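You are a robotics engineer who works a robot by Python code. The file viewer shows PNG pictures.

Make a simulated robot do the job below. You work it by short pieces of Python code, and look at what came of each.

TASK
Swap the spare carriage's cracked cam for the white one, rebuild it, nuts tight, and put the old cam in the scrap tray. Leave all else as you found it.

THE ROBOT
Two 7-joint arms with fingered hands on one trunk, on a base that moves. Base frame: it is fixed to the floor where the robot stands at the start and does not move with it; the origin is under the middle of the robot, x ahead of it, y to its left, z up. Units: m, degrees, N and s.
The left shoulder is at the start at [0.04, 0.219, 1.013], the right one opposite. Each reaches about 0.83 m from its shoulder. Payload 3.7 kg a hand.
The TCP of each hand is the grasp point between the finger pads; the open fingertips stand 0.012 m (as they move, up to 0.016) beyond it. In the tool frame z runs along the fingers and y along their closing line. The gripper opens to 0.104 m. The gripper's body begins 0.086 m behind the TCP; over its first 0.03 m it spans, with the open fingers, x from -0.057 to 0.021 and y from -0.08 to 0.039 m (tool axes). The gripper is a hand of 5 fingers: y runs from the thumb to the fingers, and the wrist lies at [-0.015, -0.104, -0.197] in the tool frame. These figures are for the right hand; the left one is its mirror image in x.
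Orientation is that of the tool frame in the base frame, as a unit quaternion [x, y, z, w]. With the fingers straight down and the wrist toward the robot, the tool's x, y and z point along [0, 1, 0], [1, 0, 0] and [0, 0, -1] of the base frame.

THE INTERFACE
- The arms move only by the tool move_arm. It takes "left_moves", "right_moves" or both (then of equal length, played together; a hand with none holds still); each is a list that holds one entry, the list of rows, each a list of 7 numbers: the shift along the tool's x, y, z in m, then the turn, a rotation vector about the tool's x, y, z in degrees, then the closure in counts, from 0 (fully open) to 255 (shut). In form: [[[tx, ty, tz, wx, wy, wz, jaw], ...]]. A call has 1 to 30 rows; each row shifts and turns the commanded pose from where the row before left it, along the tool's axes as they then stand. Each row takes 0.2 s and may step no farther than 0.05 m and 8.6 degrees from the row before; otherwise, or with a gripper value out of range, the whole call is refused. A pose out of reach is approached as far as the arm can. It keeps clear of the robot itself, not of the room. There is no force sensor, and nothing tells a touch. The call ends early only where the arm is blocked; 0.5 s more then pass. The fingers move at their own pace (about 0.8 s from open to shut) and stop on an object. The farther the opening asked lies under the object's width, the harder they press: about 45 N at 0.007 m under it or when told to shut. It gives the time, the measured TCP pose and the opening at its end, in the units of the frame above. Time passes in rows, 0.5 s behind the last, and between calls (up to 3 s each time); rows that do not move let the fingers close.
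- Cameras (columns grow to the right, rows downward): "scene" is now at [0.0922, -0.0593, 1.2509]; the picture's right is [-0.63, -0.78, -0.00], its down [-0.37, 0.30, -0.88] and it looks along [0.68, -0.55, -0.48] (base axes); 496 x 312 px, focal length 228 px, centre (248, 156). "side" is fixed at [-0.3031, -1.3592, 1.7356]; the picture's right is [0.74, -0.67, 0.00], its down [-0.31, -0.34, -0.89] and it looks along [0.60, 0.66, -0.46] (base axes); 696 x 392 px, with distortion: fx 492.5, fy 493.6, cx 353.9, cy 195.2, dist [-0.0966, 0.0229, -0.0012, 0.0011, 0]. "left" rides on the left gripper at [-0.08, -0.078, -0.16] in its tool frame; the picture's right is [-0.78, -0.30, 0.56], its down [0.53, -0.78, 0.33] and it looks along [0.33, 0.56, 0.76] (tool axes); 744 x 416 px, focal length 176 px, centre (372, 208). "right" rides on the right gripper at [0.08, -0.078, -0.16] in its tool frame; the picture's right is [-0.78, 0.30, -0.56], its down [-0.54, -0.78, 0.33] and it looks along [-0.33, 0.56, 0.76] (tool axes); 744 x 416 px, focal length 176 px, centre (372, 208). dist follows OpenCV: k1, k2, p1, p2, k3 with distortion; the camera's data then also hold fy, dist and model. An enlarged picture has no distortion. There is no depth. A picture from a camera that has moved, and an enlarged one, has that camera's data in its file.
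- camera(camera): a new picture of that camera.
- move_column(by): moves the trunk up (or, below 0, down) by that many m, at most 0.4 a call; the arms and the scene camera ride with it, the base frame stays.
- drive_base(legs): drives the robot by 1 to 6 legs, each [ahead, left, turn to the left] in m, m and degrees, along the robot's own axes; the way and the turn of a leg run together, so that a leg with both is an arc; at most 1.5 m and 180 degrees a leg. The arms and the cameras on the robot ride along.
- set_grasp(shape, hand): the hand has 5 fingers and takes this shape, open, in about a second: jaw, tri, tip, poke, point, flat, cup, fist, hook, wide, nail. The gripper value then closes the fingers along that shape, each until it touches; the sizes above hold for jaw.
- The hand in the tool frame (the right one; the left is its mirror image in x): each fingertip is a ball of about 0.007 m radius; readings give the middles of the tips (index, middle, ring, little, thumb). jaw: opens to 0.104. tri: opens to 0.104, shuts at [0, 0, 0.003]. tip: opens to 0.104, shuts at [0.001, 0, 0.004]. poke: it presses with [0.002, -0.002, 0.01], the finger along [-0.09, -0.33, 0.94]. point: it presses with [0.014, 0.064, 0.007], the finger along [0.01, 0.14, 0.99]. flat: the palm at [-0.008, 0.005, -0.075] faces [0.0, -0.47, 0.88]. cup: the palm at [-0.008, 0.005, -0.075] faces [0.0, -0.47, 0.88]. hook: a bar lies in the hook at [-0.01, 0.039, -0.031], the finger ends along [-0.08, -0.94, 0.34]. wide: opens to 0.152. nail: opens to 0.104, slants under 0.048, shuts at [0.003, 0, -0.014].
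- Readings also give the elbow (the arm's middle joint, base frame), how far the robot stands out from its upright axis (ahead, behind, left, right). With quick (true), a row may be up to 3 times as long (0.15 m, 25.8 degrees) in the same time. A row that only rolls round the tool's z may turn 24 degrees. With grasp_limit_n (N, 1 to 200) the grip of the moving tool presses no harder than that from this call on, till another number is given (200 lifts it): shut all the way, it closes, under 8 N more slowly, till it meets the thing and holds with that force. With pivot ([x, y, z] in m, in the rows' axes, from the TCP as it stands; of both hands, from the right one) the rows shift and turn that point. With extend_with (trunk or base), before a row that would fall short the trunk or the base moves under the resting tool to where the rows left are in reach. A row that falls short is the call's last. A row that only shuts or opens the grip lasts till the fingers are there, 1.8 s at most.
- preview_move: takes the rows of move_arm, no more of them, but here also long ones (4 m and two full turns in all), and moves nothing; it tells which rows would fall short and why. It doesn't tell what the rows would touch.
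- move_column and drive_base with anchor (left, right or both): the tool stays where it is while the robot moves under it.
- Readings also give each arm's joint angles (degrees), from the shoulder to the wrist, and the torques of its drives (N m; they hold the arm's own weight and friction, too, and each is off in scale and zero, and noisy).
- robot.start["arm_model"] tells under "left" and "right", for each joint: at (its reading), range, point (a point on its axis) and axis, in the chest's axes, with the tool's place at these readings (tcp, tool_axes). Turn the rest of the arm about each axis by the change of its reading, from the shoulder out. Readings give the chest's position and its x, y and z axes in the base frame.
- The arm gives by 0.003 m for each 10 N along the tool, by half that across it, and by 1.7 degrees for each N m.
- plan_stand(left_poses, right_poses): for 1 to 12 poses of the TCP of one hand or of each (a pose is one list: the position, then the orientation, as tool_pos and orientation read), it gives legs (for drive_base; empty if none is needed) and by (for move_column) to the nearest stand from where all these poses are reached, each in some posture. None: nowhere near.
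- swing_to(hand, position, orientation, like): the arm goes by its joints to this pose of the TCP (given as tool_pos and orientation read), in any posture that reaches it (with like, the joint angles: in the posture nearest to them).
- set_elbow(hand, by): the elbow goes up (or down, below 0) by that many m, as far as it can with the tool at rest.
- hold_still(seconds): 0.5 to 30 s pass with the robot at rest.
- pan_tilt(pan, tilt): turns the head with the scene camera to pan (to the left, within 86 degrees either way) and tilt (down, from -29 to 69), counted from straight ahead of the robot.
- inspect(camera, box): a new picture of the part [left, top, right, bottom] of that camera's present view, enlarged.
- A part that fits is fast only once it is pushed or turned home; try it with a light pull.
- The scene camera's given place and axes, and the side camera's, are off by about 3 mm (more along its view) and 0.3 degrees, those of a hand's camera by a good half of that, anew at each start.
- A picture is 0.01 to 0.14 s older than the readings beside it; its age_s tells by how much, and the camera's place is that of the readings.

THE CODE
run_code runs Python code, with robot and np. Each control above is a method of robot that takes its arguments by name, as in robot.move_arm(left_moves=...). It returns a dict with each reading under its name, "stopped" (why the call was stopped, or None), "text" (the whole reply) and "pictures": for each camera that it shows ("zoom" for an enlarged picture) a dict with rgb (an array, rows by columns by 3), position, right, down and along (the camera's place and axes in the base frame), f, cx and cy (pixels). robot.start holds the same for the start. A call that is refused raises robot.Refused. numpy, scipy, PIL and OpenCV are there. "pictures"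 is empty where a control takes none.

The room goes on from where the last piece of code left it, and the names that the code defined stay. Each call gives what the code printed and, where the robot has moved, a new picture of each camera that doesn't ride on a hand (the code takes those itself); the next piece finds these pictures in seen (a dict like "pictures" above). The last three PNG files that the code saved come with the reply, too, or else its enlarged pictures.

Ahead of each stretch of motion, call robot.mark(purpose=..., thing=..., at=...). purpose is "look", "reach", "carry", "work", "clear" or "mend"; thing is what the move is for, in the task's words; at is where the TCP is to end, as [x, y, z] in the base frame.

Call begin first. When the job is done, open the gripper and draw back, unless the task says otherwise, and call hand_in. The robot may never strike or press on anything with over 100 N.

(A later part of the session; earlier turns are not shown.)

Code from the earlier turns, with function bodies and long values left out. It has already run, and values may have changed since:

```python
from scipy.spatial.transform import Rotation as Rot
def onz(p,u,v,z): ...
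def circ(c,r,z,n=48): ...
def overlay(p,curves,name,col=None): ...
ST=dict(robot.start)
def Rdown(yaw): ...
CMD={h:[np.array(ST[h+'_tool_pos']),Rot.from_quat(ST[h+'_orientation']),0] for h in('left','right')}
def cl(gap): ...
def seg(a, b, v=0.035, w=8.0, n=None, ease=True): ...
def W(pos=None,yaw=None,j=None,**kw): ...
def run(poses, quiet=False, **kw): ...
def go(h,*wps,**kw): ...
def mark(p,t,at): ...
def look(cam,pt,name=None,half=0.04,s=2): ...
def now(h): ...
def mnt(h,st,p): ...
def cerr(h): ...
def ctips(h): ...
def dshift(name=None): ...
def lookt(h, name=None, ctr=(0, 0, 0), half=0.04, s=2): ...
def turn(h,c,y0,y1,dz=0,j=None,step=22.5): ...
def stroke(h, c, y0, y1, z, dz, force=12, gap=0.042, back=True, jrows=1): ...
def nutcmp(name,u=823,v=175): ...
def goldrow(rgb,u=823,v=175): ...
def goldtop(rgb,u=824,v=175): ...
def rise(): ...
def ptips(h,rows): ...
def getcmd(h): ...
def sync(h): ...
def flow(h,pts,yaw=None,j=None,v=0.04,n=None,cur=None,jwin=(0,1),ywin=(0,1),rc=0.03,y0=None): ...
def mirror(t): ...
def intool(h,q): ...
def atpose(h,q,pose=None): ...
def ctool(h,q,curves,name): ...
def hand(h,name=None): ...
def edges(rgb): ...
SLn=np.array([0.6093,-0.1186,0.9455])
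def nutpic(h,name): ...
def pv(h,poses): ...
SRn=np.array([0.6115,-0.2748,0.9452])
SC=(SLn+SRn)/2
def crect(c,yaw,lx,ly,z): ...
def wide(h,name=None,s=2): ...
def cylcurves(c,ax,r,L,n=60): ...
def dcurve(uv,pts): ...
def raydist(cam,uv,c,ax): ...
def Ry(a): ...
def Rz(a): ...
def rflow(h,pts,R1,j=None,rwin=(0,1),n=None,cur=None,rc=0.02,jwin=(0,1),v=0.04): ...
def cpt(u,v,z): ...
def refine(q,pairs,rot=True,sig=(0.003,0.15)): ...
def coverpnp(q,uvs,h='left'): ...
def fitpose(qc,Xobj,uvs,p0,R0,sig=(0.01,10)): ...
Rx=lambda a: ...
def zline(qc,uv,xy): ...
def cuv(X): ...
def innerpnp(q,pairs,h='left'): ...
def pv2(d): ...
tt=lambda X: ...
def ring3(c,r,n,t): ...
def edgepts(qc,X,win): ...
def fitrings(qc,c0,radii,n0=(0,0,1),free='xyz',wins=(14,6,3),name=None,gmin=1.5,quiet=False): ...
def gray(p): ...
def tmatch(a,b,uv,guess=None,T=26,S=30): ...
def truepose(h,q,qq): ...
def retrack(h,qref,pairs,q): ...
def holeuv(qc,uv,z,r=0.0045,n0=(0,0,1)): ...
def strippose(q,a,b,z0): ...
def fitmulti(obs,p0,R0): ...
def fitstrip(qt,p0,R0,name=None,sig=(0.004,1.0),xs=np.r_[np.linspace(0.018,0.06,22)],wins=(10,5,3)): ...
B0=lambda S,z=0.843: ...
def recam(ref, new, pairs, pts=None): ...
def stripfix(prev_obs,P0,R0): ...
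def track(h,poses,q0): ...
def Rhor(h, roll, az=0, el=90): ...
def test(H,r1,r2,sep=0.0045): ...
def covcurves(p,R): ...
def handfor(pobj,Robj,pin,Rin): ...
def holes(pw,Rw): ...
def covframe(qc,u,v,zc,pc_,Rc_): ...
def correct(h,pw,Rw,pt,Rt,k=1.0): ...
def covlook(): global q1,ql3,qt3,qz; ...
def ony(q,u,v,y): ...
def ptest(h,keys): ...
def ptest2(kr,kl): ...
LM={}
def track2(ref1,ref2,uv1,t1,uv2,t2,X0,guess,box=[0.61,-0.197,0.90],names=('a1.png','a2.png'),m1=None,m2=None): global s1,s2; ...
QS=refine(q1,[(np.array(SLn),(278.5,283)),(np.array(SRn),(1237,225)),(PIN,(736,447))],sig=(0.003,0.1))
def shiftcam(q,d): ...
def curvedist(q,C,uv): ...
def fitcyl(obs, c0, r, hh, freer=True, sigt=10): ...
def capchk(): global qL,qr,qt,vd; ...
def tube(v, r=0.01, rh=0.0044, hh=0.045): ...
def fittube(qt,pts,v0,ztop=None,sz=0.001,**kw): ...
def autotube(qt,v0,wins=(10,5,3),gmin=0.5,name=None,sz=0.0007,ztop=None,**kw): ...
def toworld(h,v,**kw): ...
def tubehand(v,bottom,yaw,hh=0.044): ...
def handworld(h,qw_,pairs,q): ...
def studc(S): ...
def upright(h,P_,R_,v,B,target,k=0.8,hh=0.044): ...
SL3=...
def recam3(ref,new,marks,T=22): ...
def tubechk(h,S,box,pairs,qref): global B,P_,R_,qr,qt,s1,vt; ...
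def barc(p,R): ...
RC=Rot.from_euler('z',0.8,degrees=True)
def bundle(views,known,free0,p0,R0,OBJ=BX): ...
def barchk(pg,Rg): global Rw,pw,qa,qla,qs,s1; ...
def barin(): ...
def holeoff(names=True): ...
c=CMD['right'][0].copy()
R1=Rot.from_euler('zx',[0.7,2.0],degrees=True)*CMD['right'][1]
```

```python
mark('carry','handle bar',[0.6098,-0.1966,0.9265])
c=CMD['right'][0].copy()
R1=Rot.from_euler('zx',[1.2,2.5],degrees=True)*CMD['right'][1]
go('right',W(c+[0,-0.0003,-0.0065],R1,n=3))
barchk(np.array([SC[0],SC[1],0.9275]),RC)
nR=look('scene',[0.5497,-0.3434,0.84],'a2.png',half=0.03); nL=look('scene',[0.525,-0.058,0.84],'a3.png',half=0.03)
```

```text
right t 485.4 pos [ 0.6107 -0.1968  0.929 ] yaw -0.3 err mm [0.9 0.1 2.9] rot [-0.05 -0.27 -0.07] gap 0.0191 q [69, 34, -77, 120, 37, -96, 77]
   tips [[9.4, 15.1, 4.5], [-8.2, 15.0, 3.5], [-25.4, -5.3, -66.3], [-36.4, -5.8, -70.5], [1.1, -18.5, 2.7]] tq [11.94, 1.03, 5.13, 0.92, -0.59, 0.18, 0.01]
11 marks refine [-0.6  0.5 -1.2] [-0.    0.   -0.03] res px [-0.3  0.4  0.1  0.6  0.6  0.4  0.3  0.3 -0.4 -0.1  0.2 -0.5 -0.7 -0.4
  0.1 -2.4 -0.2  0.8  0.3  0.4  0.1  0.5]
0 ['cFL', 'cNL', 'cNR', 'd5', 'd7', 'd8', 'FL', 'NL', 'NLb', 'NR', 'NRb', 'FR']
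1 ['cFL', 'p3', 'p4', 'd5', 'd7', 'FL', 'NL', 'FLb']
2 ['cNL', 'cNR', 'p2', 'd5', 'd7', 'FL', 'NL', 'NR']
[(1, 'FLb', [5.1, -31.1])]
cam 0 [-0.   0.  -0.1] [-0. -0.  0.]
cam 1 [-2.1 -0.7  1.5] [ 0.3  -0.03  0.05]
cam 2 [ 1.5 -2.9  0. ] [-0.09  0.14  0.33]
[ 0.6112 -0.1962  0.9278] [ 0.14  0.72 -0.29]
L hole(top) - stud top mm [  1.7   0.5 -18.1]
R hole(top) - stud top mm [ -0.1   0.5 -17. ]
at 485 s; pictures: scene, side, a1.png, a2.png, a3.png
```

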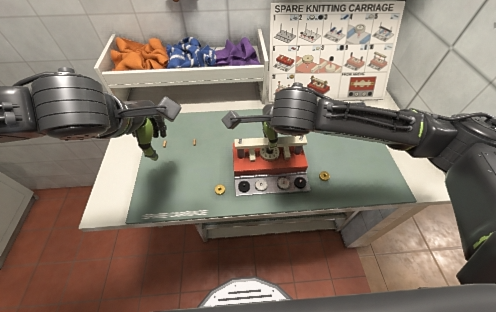

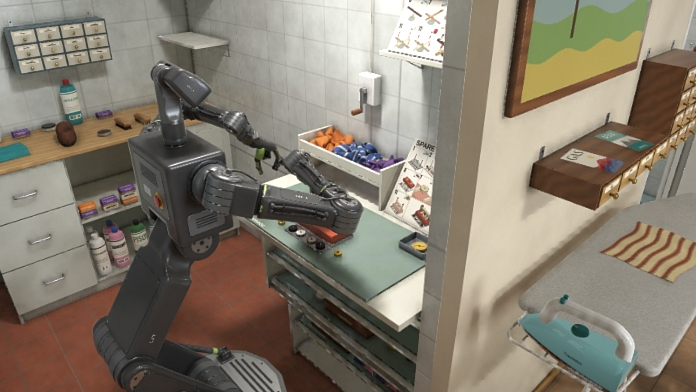

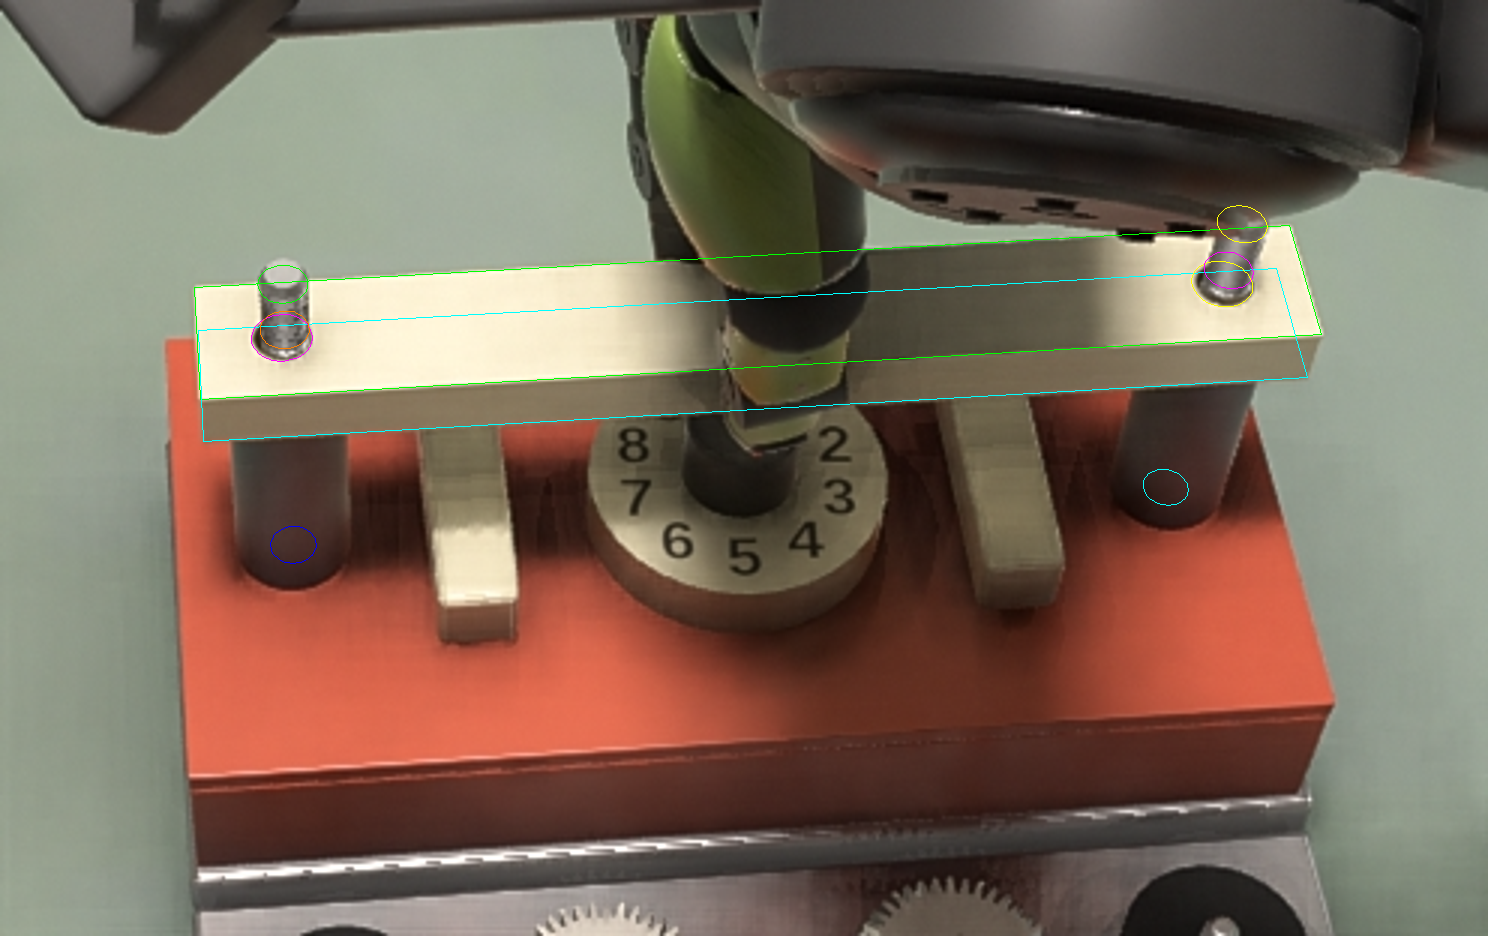

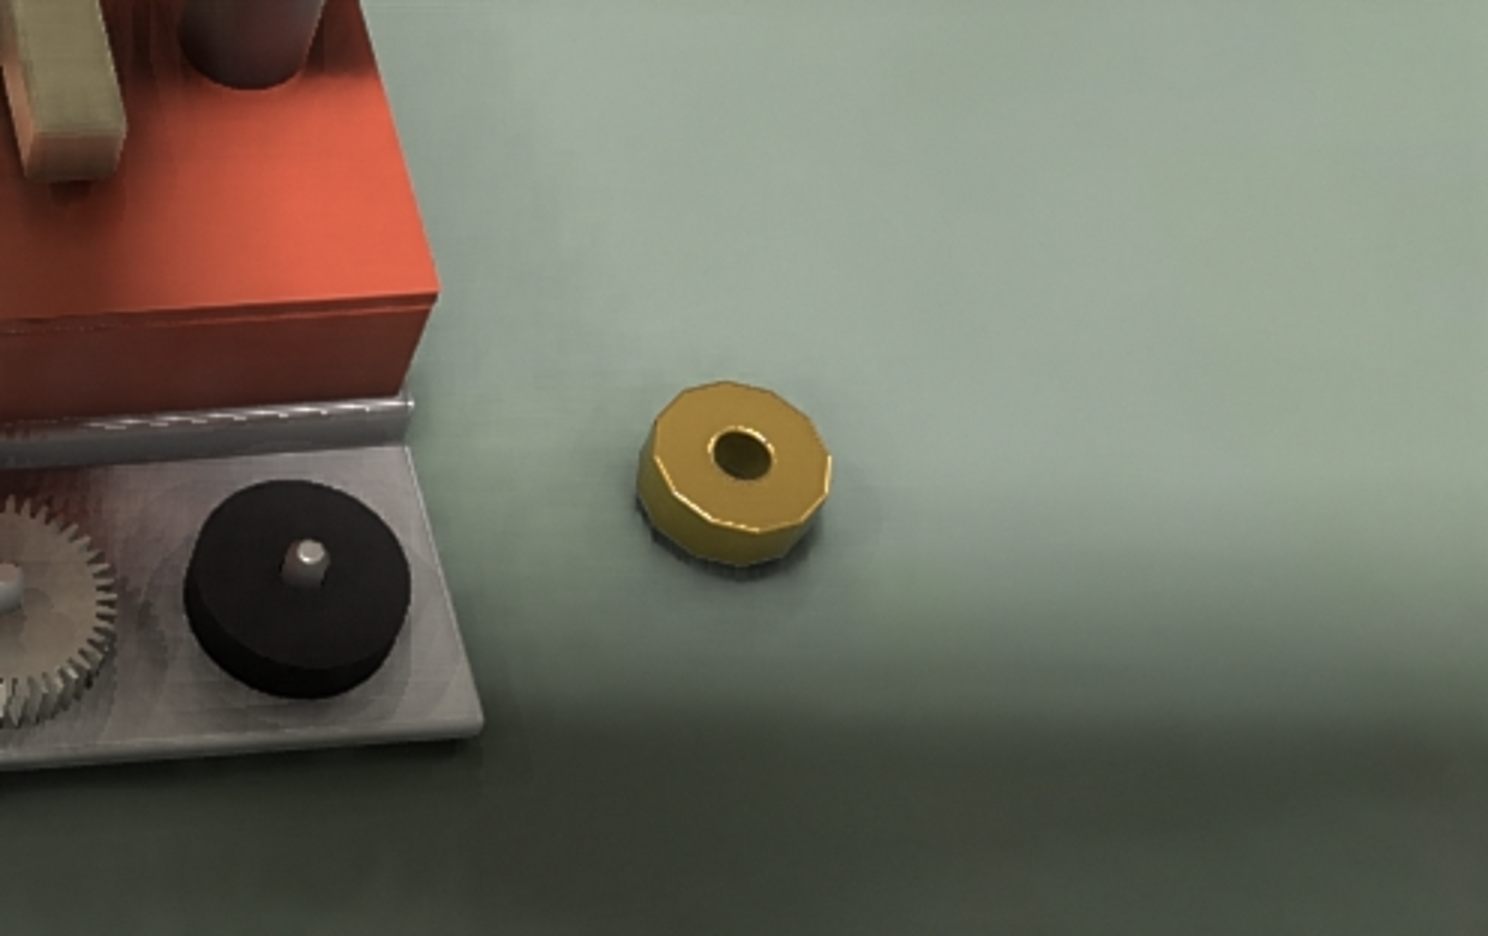

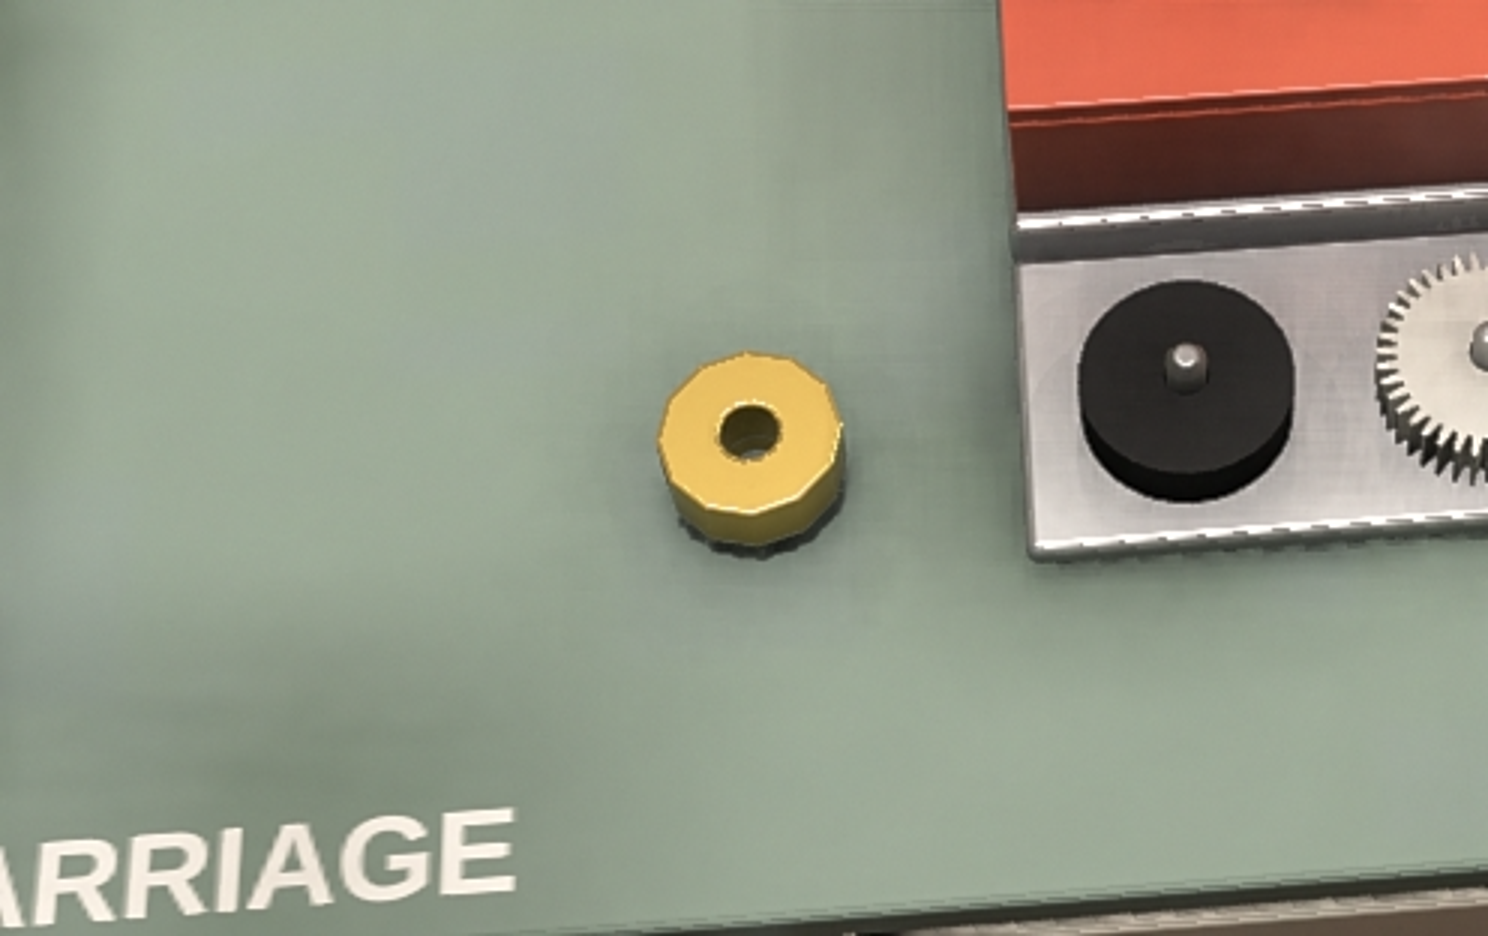

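```python
def shiftcam(q,d):
    o=dict(q); o['position']=q['position']+np.array(d); return o
dS=np.array([-0.0006,0.0006,-0.0016])
NRc=onz(shiftcam(nR,dS),742,454,0.8453); NLc=onz(shiftcam(nL,dS),750,432,0.8453); print(NRc,NLc)
mark('clear','handle bar',[0.61,-0.197,0.972])
c=CMD['right'][0].copy()
go('right',W(c+[0,0,0.0015],j=cl(0.044),n=2))
mark('reach','right nut',[NRc[0],NRc[1],0.8435])
ps=rflow('right',[[c[0],c[1],0.975],[NRc[0]+0.001,NRc[1]-0.002,0.975],[NRc[0]+0.001,NRc[1],0.868]],Rdown(0),rwin=(0.15,0.8),rc=0.03)
print(pv('right',ps)); run({'right':ps})
qr=hand('right'); qa=atpose('right',qr)
v=fitrings(qa,NRc,[0.0131,0.0047],free='xy',wins=(25,12,5),name='a1.png')
s1=recam3(QS,look('scene',[0.61,-0.197,0.90],None,half=0.1),SL3); overlay(s1,barc(np.array([SC[0],SC[1],0.9275]),RC)+[circ(SLn,0.004,SLn[2]),circ(SRn,0.004,SRn[2])],'a2.png')
look('side',[0.61,-0.197,0.90],'a3.png',half=0.08)
```

```text
[ 0.54794938 -0.34215119  0.8453    ] [ 0.5254809 -0.0589195  0.8453   ]
right t 486.9 pos [ 0.6108 -0.1981  0.927 ] yaw -0.5 err mm [ 1.  -1.2 -0.6] rot [-0.05 -0.27 -0.23] gap 0.0441 q [69, 34, -77, 120, 37, -96, 78]
   tips [[9.8, 29.6, 4.3], [-8.0, 28.7, 3.8], [-25.1, -6.3, -57.0], [-36.3, -8.4, -61.7], [0.0, -30.2, 2.6]] tq [13.64, 0.42, 5.86, 1.52, -0.79, 0.12, 0.04]
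True
right t 490.0 pos [ 0.5521 -0.3433  0.8684] yaw -0.3 err mm [ 3.2 -1.1  0.4] rot [ 0.   -0.16 -0.32] gap 0.0441 q [53, 68, -75, 133, 32, -71, 73]
   tips [[9.8, 29.6, 4.3], [-8.0, 28.7, 3.8], [-25.8, -6.6, -56.4], [-35.2, -9.7, -62.2], [0.0, -30.2, 2.6]] tq [8.95, 4.21, 5.43, 2.28, -0.68, 0.14, 0.06]
centre mm [ 546.3 -342.8  845.3] tilt [0. 0.] r 13.1 inl 78 / 171
11 marks refine [-0.6  0.6 -1.3] [-0.    0.01 -0.02] res px [-0.3  0.4 -0.4 -0.5 -0.2  0.4  0.4  0.4  0.5  0.1 -0.2 -0.6  0.3 -0.2
 -0.4 -0.1  0.5 -1.  -0.3  0.7  0.2  0.4]
at 490 s; pictures: scene, side, a1.png, a2.png, a3.png
```

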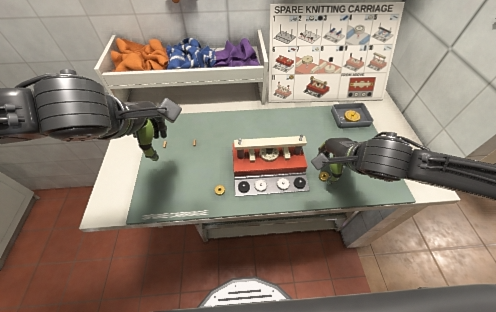

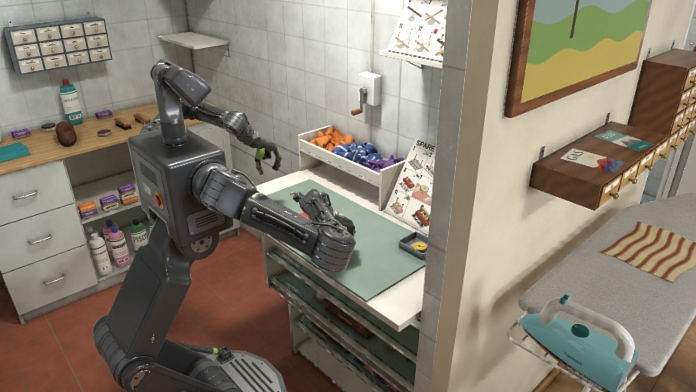

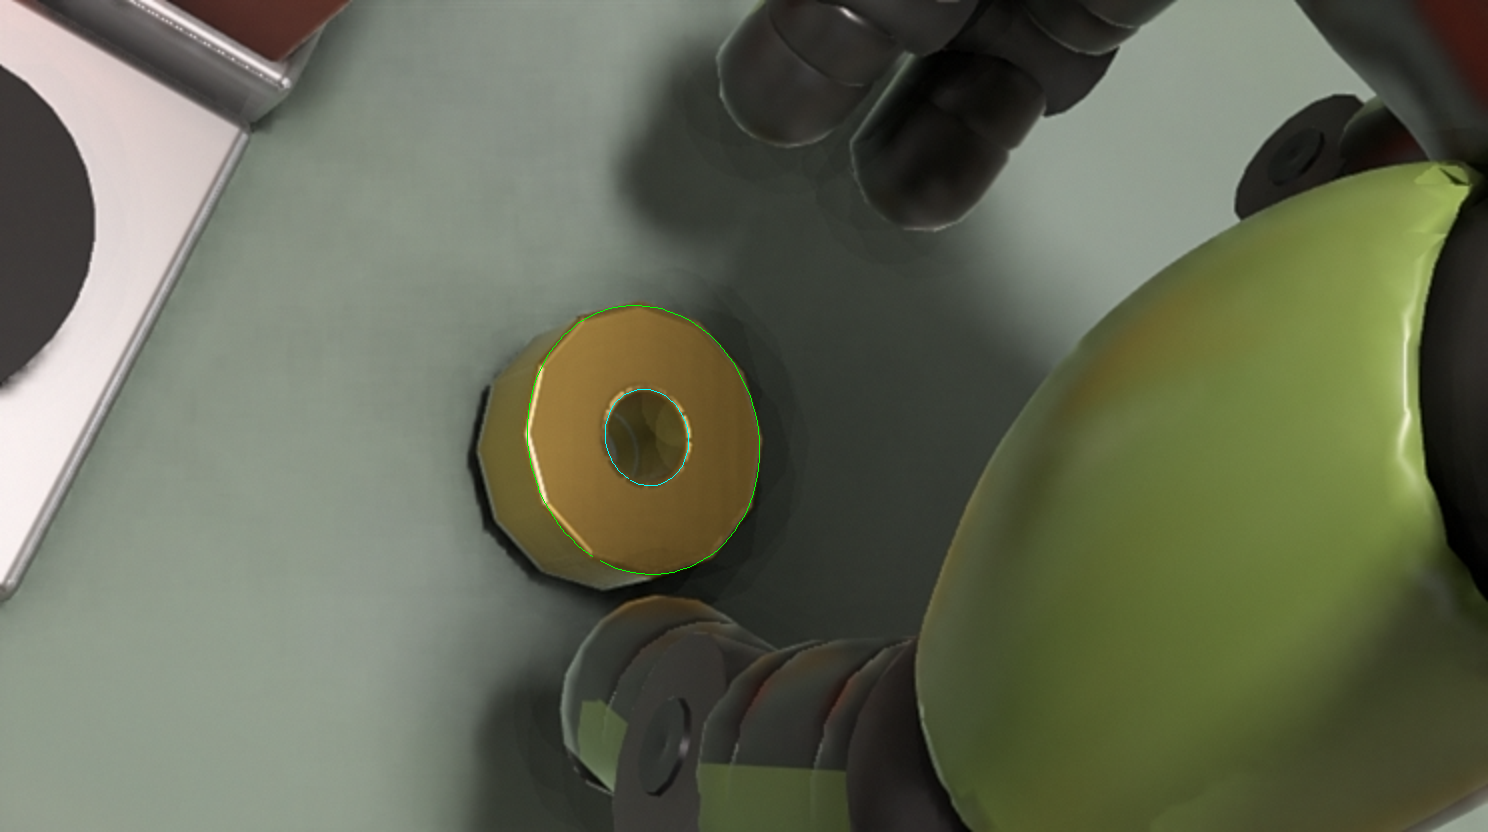

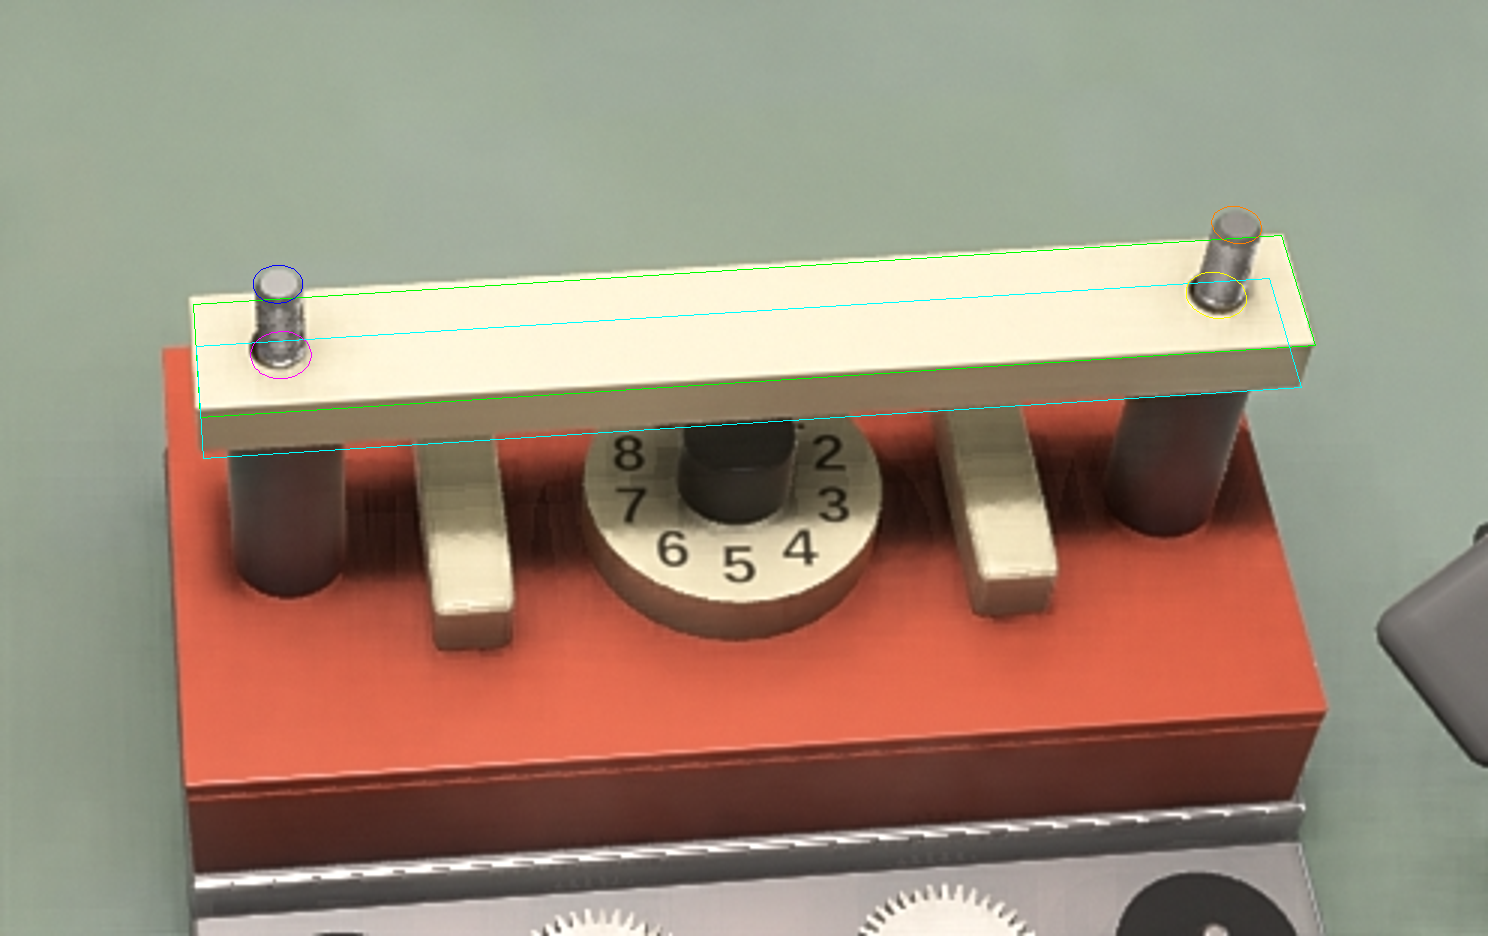

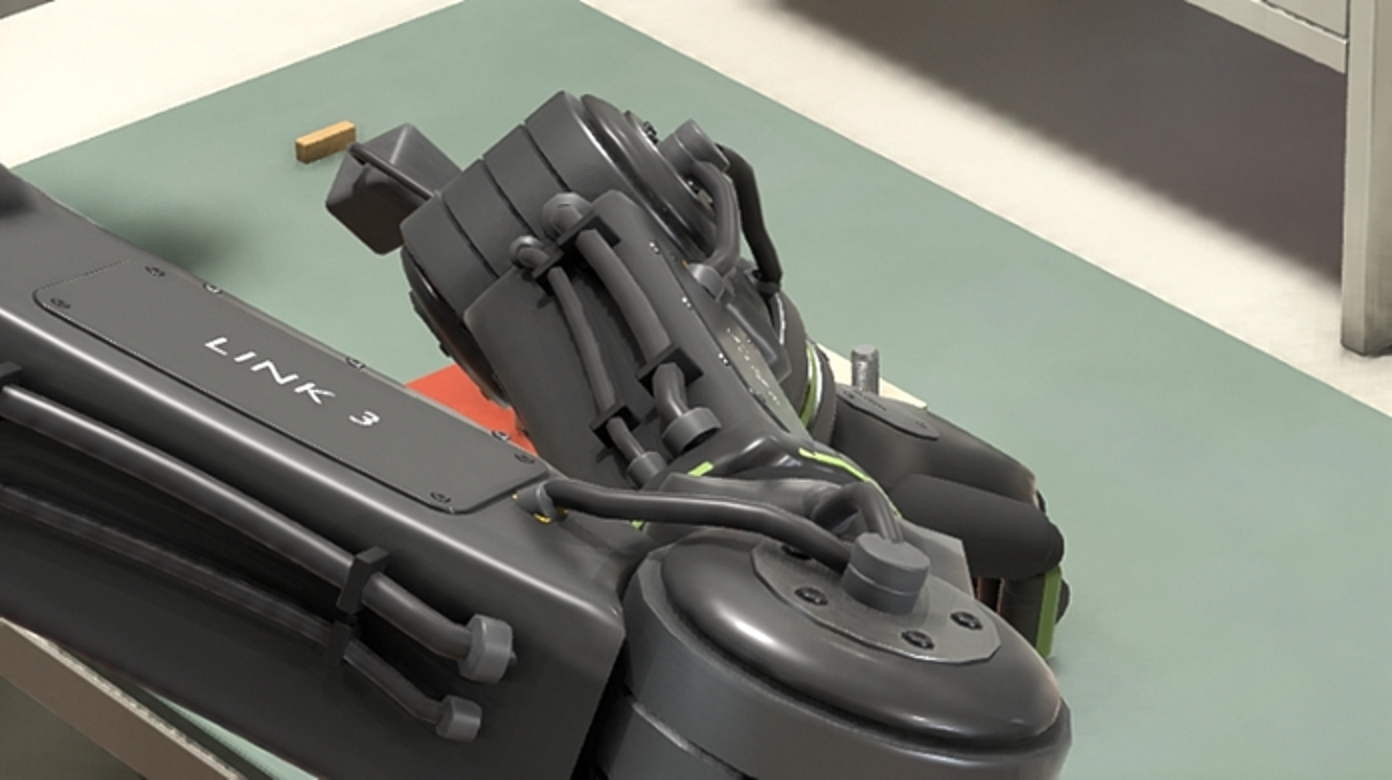

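```python
go('right',W([0.5479,-0.3428,0.853],n=2),W([0.5479,-0.3428,0.8432],j=cl(0.038),n=2),W(j=255,n=1),W(n=2),grasp_limit_n=12)
qr=hand('right'); qt=intool('right',qr)
vn=fitrings(qt,np.array([0,-0.0015,-0.002]),[0.0131,0.0047],free='xyz',wins=(25,12,5),name='a1.png')
look('left',SLn+[0,0,-0.025],'a2.png',half=0.02)
print(ST['right_elbow'] if 'right_elbow' in ST else '')
```

```text
right t 492.9 pos [ 0.5481 -0.3422  0.8428] yaw -0.3 err mm [ 0.2  0.6 -0.4] rot [ 0.   -0.16 -0.32] gap 0.0182 q [50, 67, -76, 131, 27, -69, 74]
   tips [[7.5, 13.7, 3.5], [-8.3, 15.3, 3.9], [-25.4, -7.1, -59.7], [-34.7, -8.6, -65.9], [0.5, -19.6, 3.2]] tq [8.2, 4.39, 5.09, 2.1, -0.72, 0.14, 0.03]
centre mm [-3.3  0.4  1.5] tilt [0. 0.] r 13.1 inl 57 / 122
[0.3034, -0.6108, 1.0905]
at 493 s; pictures: scene, side, a1.png, a2.png
```

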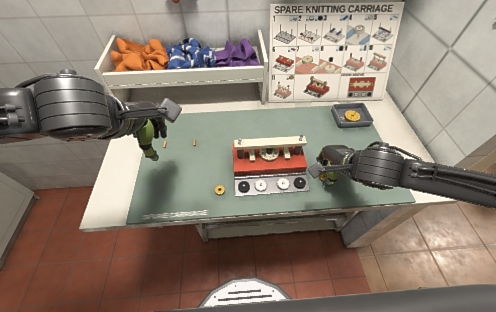

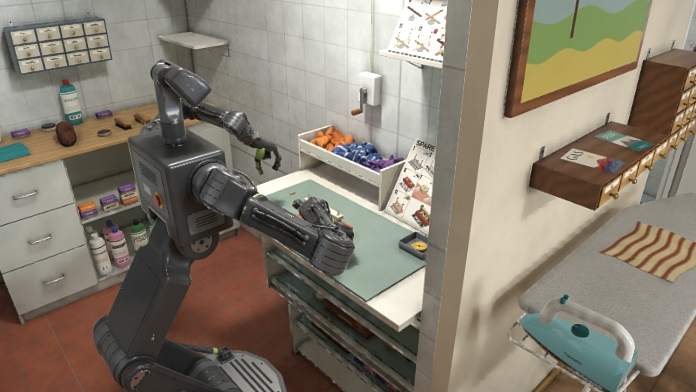

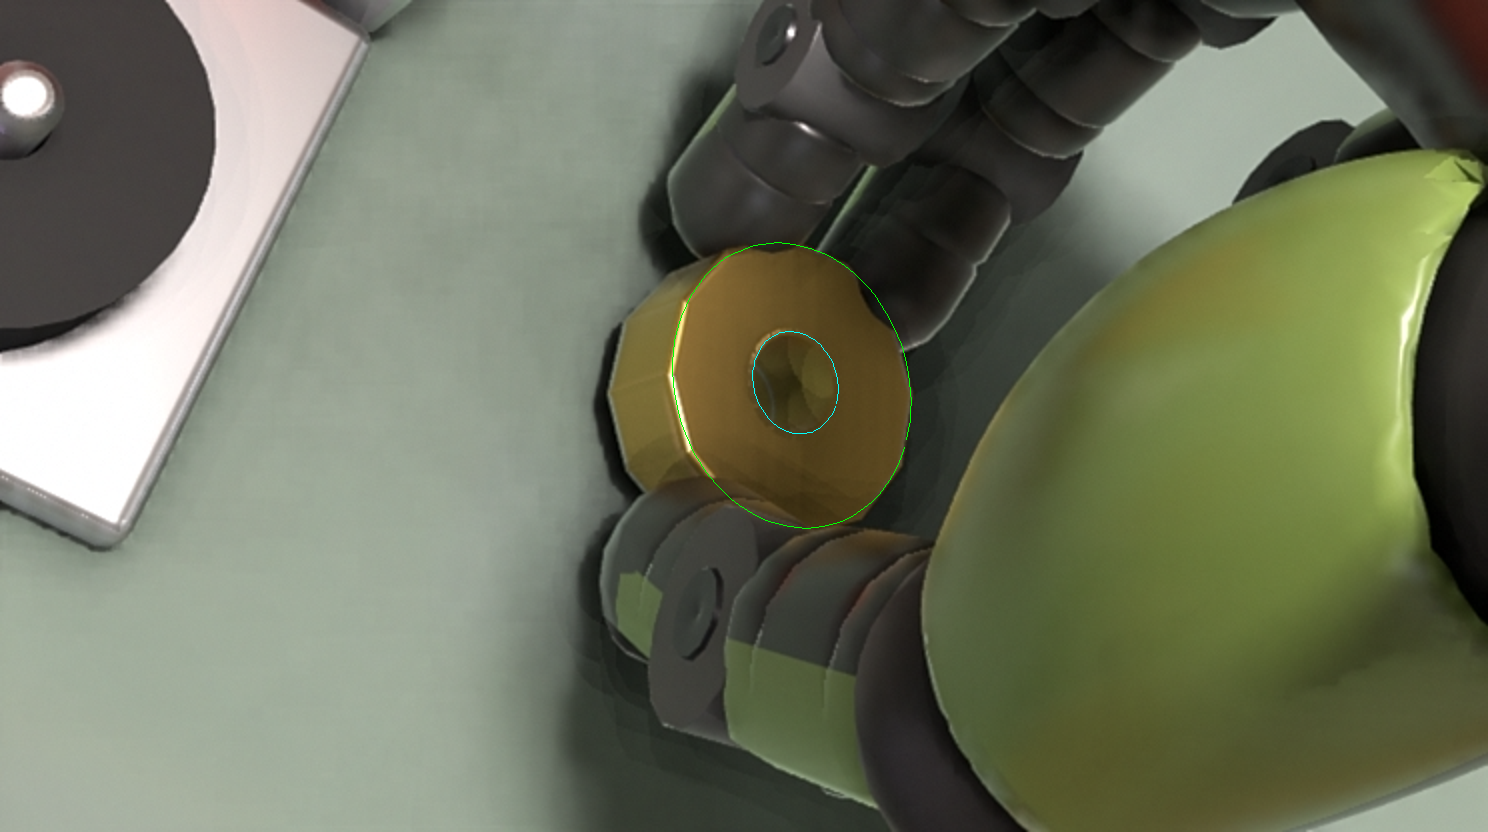

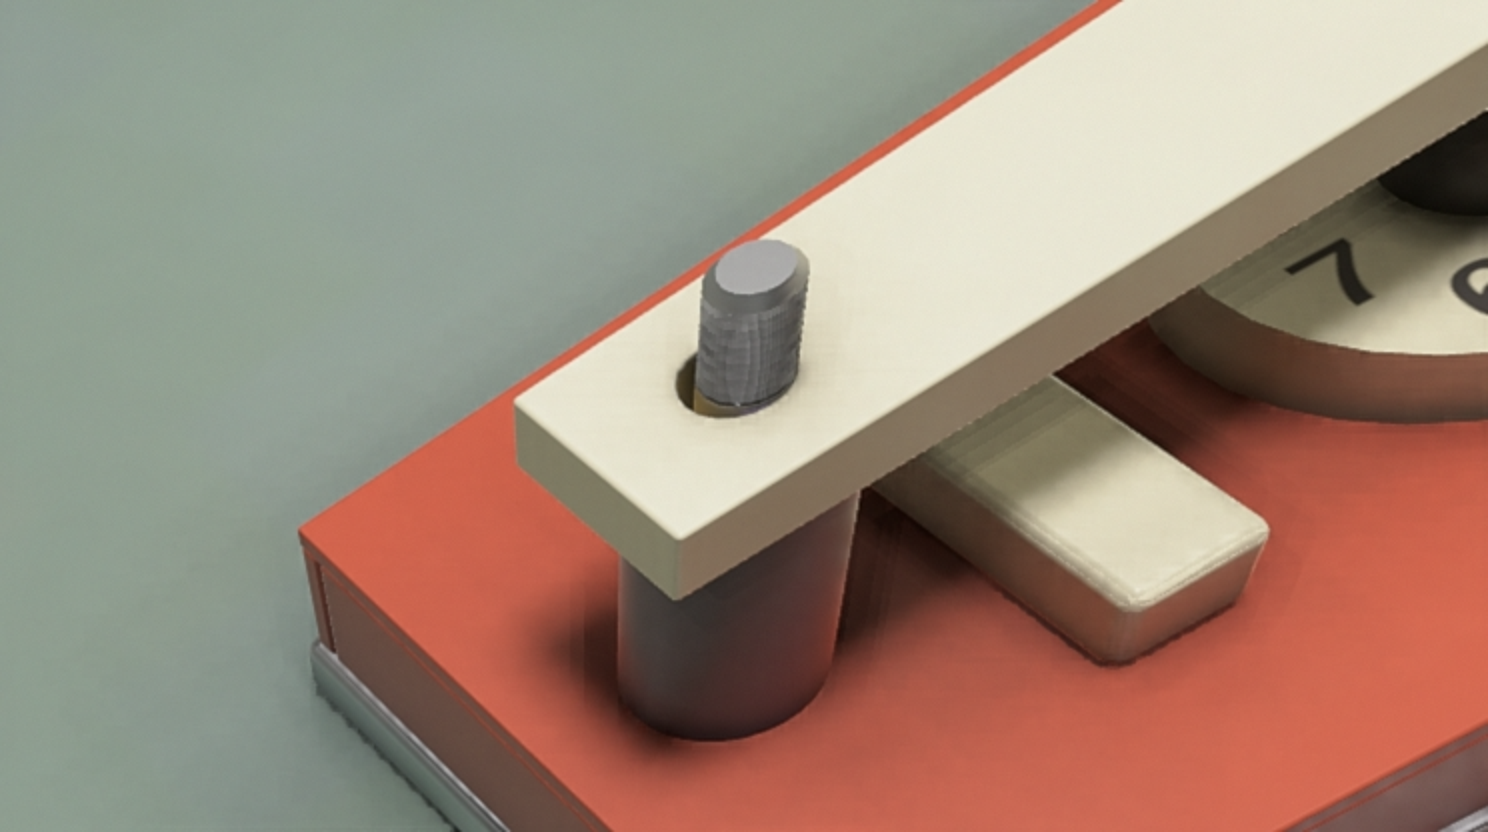

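```python
vn=fitrings(qt,np.array([0,-0.0015,-0.0023]),[0.0131,0.0047],free='xy',wins=(25,12,5))
R45=Rdown(45); top=np.array([SRn[0],SRn[1],SRn[2]+0.0045+0.0143])
pt=top-R45.apply(vn[:3])+[-0.001,-0.0005,0]; print(pt)
mark('carry','right nut',[pt[0],pt[1],0.946])
c=CMD['right'][0].copy()
ps=seg(CMD['right'],W(c+[0,0,0.01],n=1)) if False else None
go('right',W(c+[0,0,0.012],n=2))
ps=rflow('right',[[c[0],c[1],0.975],[pt[0]-0.004,pt[1]-0.004,0.975],pt],R45,rwin=(0.3,0.95),rc=0.025,v=0.03)
print(pv('right',ps)); run({'right':ps})
qr=hand('right'); qt=intool('right',qr)
vn=fitrings(qt,vn[:3],[0.0131,0.0047],free='xy',wins=(25,12,5),name='a1.png')
s1=recam3(QS,look('scene',[0.61,-0.197,0.90],None,half=0.1),SL3)
def nutc(t): return [circ(t,0.0131,t[2]),circ(t,0.0047,t[2]),circ(t,0.0131,t[2]-0.0105)]
overlay(s1,nutc(top)+studc(SRn),'a2.png')
ql=look('left',SRn+[0,0,-0.01],None,half=0.05); overlay(ql,nutc(top)+studc(SRn),'a3.png')
```

```text
centre mm [-1.  -2.  -2.3] tilt [0. 0.] r 13.1 inl 51 / 105
[ 0.61117619 -0.27316711  0.9617    ]
right t 493.8 pos [ 0.5476 -0.3413  0.8549] yaw -0.3 err mm [-0.3  1.5 -0.3] rot [ 0.   -0.16 -0.32] gap 0.0179 q [51, 67, -76, 132, 29, -70, 74]
   tips [[7.5, 13.7, 3.5], [-8.3, 15.3, 3.9], [-25.0, -5.9, -64.8], [-37.3, -5.9, -70.0], [0.5, -18.4, 2.9]] tq [8.91, 4.17, 5.35, 2.08, -0.69, 0.2, 0.04]
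True
right t 496.3 pos [ 0.6115 -0.2721  0.9613] yaw 44.7 err mm [ 0.3  1.1 -0.4] rot [ 0.11 -0.04 -0.28] gap 0.0177 q [70, 58, -69, 116, 75, -62, 12]
   tips [[9.6, 14.3, 4.2], [-8.3, 15.3, 3.9], [-24.6, -3.4, -64.8], [-36.4, -5.0, -70.8], [-0.1, -18.4, 3.1]] tq [12.26, 2.65, 6.57, 0.53, -0.05, 0.69, 0.01]
centre mm [-1.  -1.7 -2.3] tilt [0. 0.] r 13.1 inl 57 / 99
9 marks refine [-0.6  0.5 -1.2] [-0.    0.   -0.01] res px [-0.2  0.2  0.   0.4  0.4  0.3 -0.4 -0.8 -0.4 -0.4  0.3 -0.2  0.5 -0.5
 -0.3  0.7  0.2  0.3]
at 496 s; pictures: scene, side, a1.png, a2.png, a3.png
```

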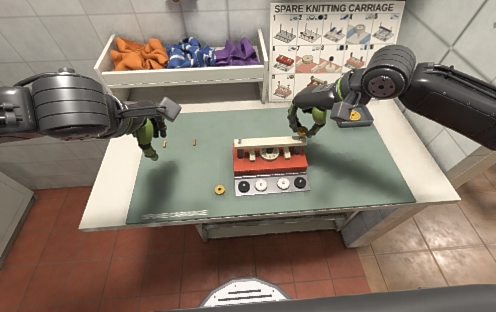

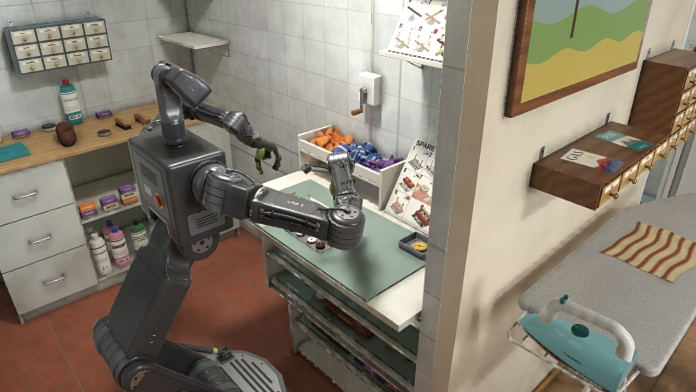

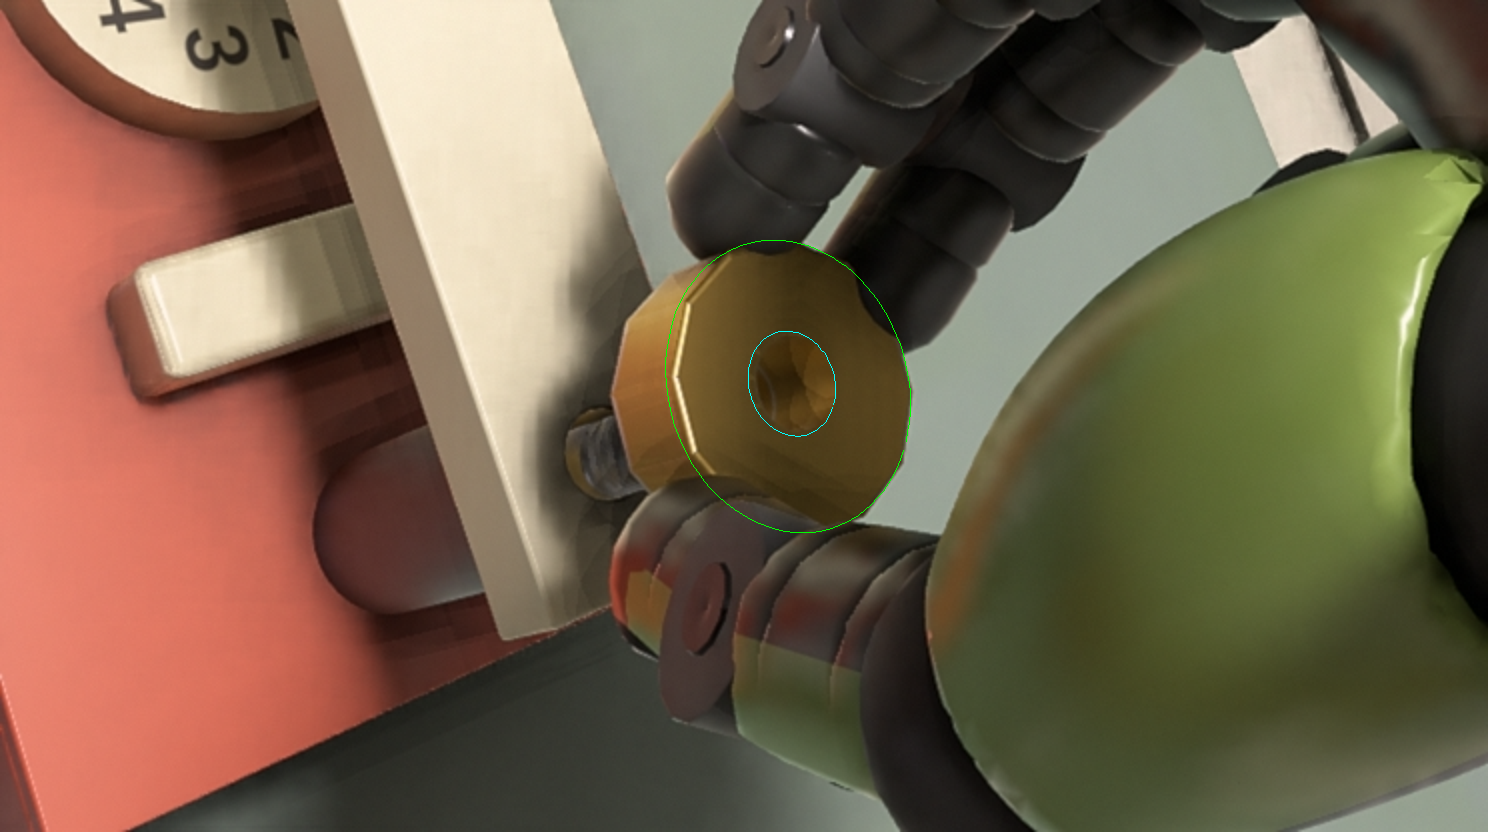

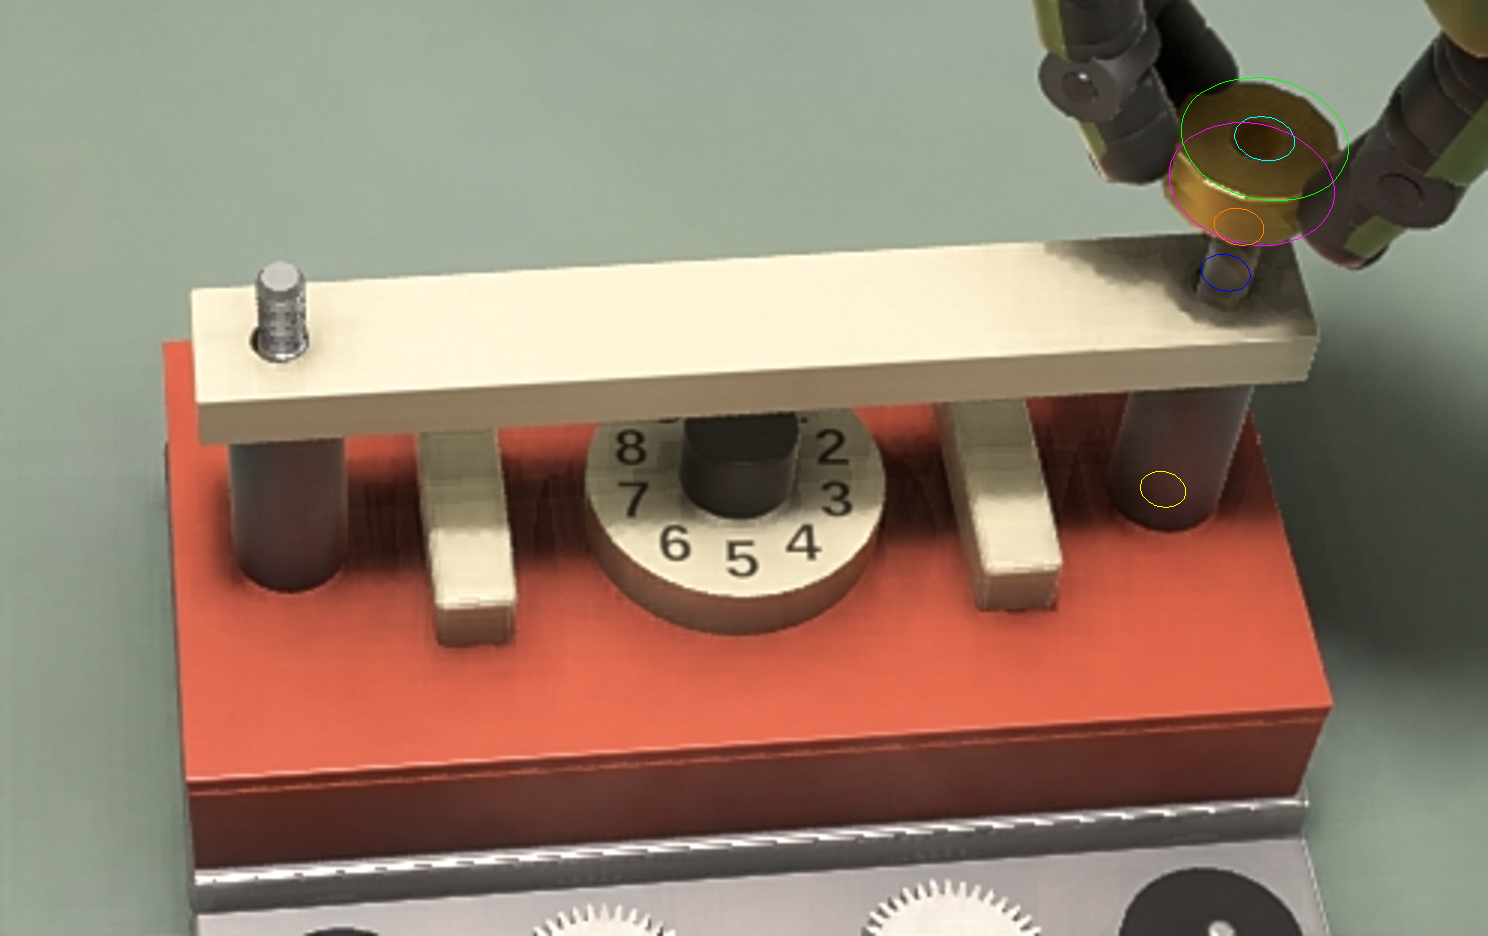

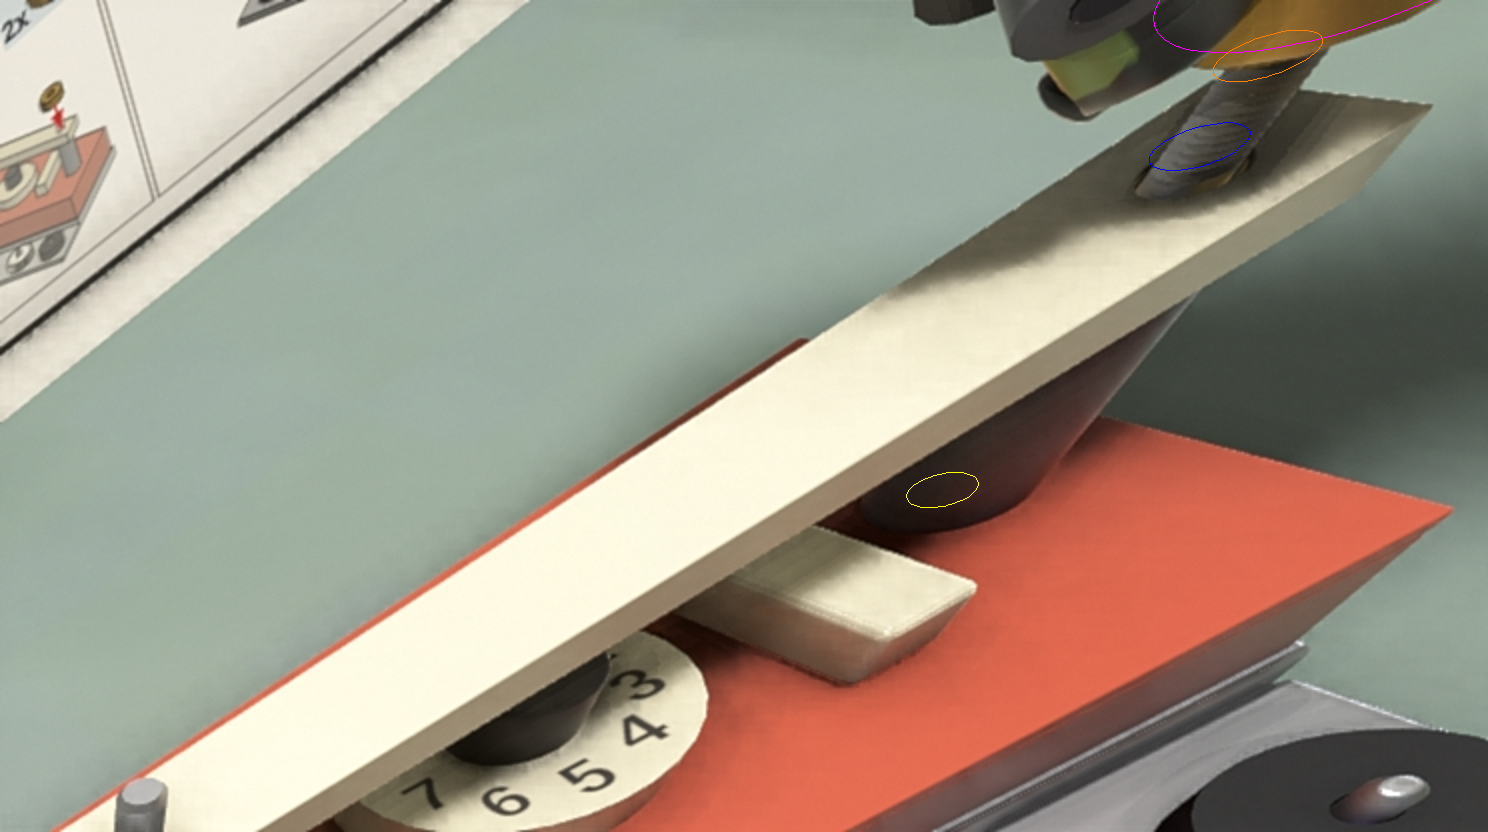

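```python
qa=atpose('right',qr)
pr=[(LM['cNR'],(52,852))]
for nm,uv,z in [('nut',(796,383),0.9636),('stud',(606,455),0.9290)]: print(nm,((onz(qa,*uv,z)-SRn)*1000).round(1))
vb=fitrings(qa,np.array([SRn[0],SRn[1],0.872]),[0.01],free='xy',wins=(30,12,5),gmin=0.8); print((vb[:3]-SRn)*1000)
sn=look('scene',SRn+[0,0,0.005],None,half=0.03); sn=shiftcam(sn,[-0.0006,0.0005,-0.0012])
vs=fitrings(sn,top,[0.0128,0.0047],free='xy',wins=(12,6,3),gmin=0.8); print((vs[:3]-SRn)*1000)
overlay(sn,nutc(vs[:3])+studc(SRn)+[circ(SRn,0.004,0.929)],'a2.png')
overlay(qa,[circ(vb,0.01,0.872),circ(vb,0.004,0.929),circ(vb,0.0047,0.9636),circ(vb,0.0128,0.9636)],'a1.png')
```

```text
nut [-0.2 -0.3 18.4]
stud [ -1.1  -1.  -16.2]
centre mm [ 611.3 -276.2  872. ] tilt [0. 0.] r 10.0 inl 41 / 63
[ -0.21330057  -1.39793412 -73.2       ]
centre mm [ 611.  -273.1  964. ] tilt [0. 0.] r 12.8 inl 56 / 87
[-0.47708383  1.73224201 18.8       ]
at 496 s; pictures: a2.png, a1.png
```

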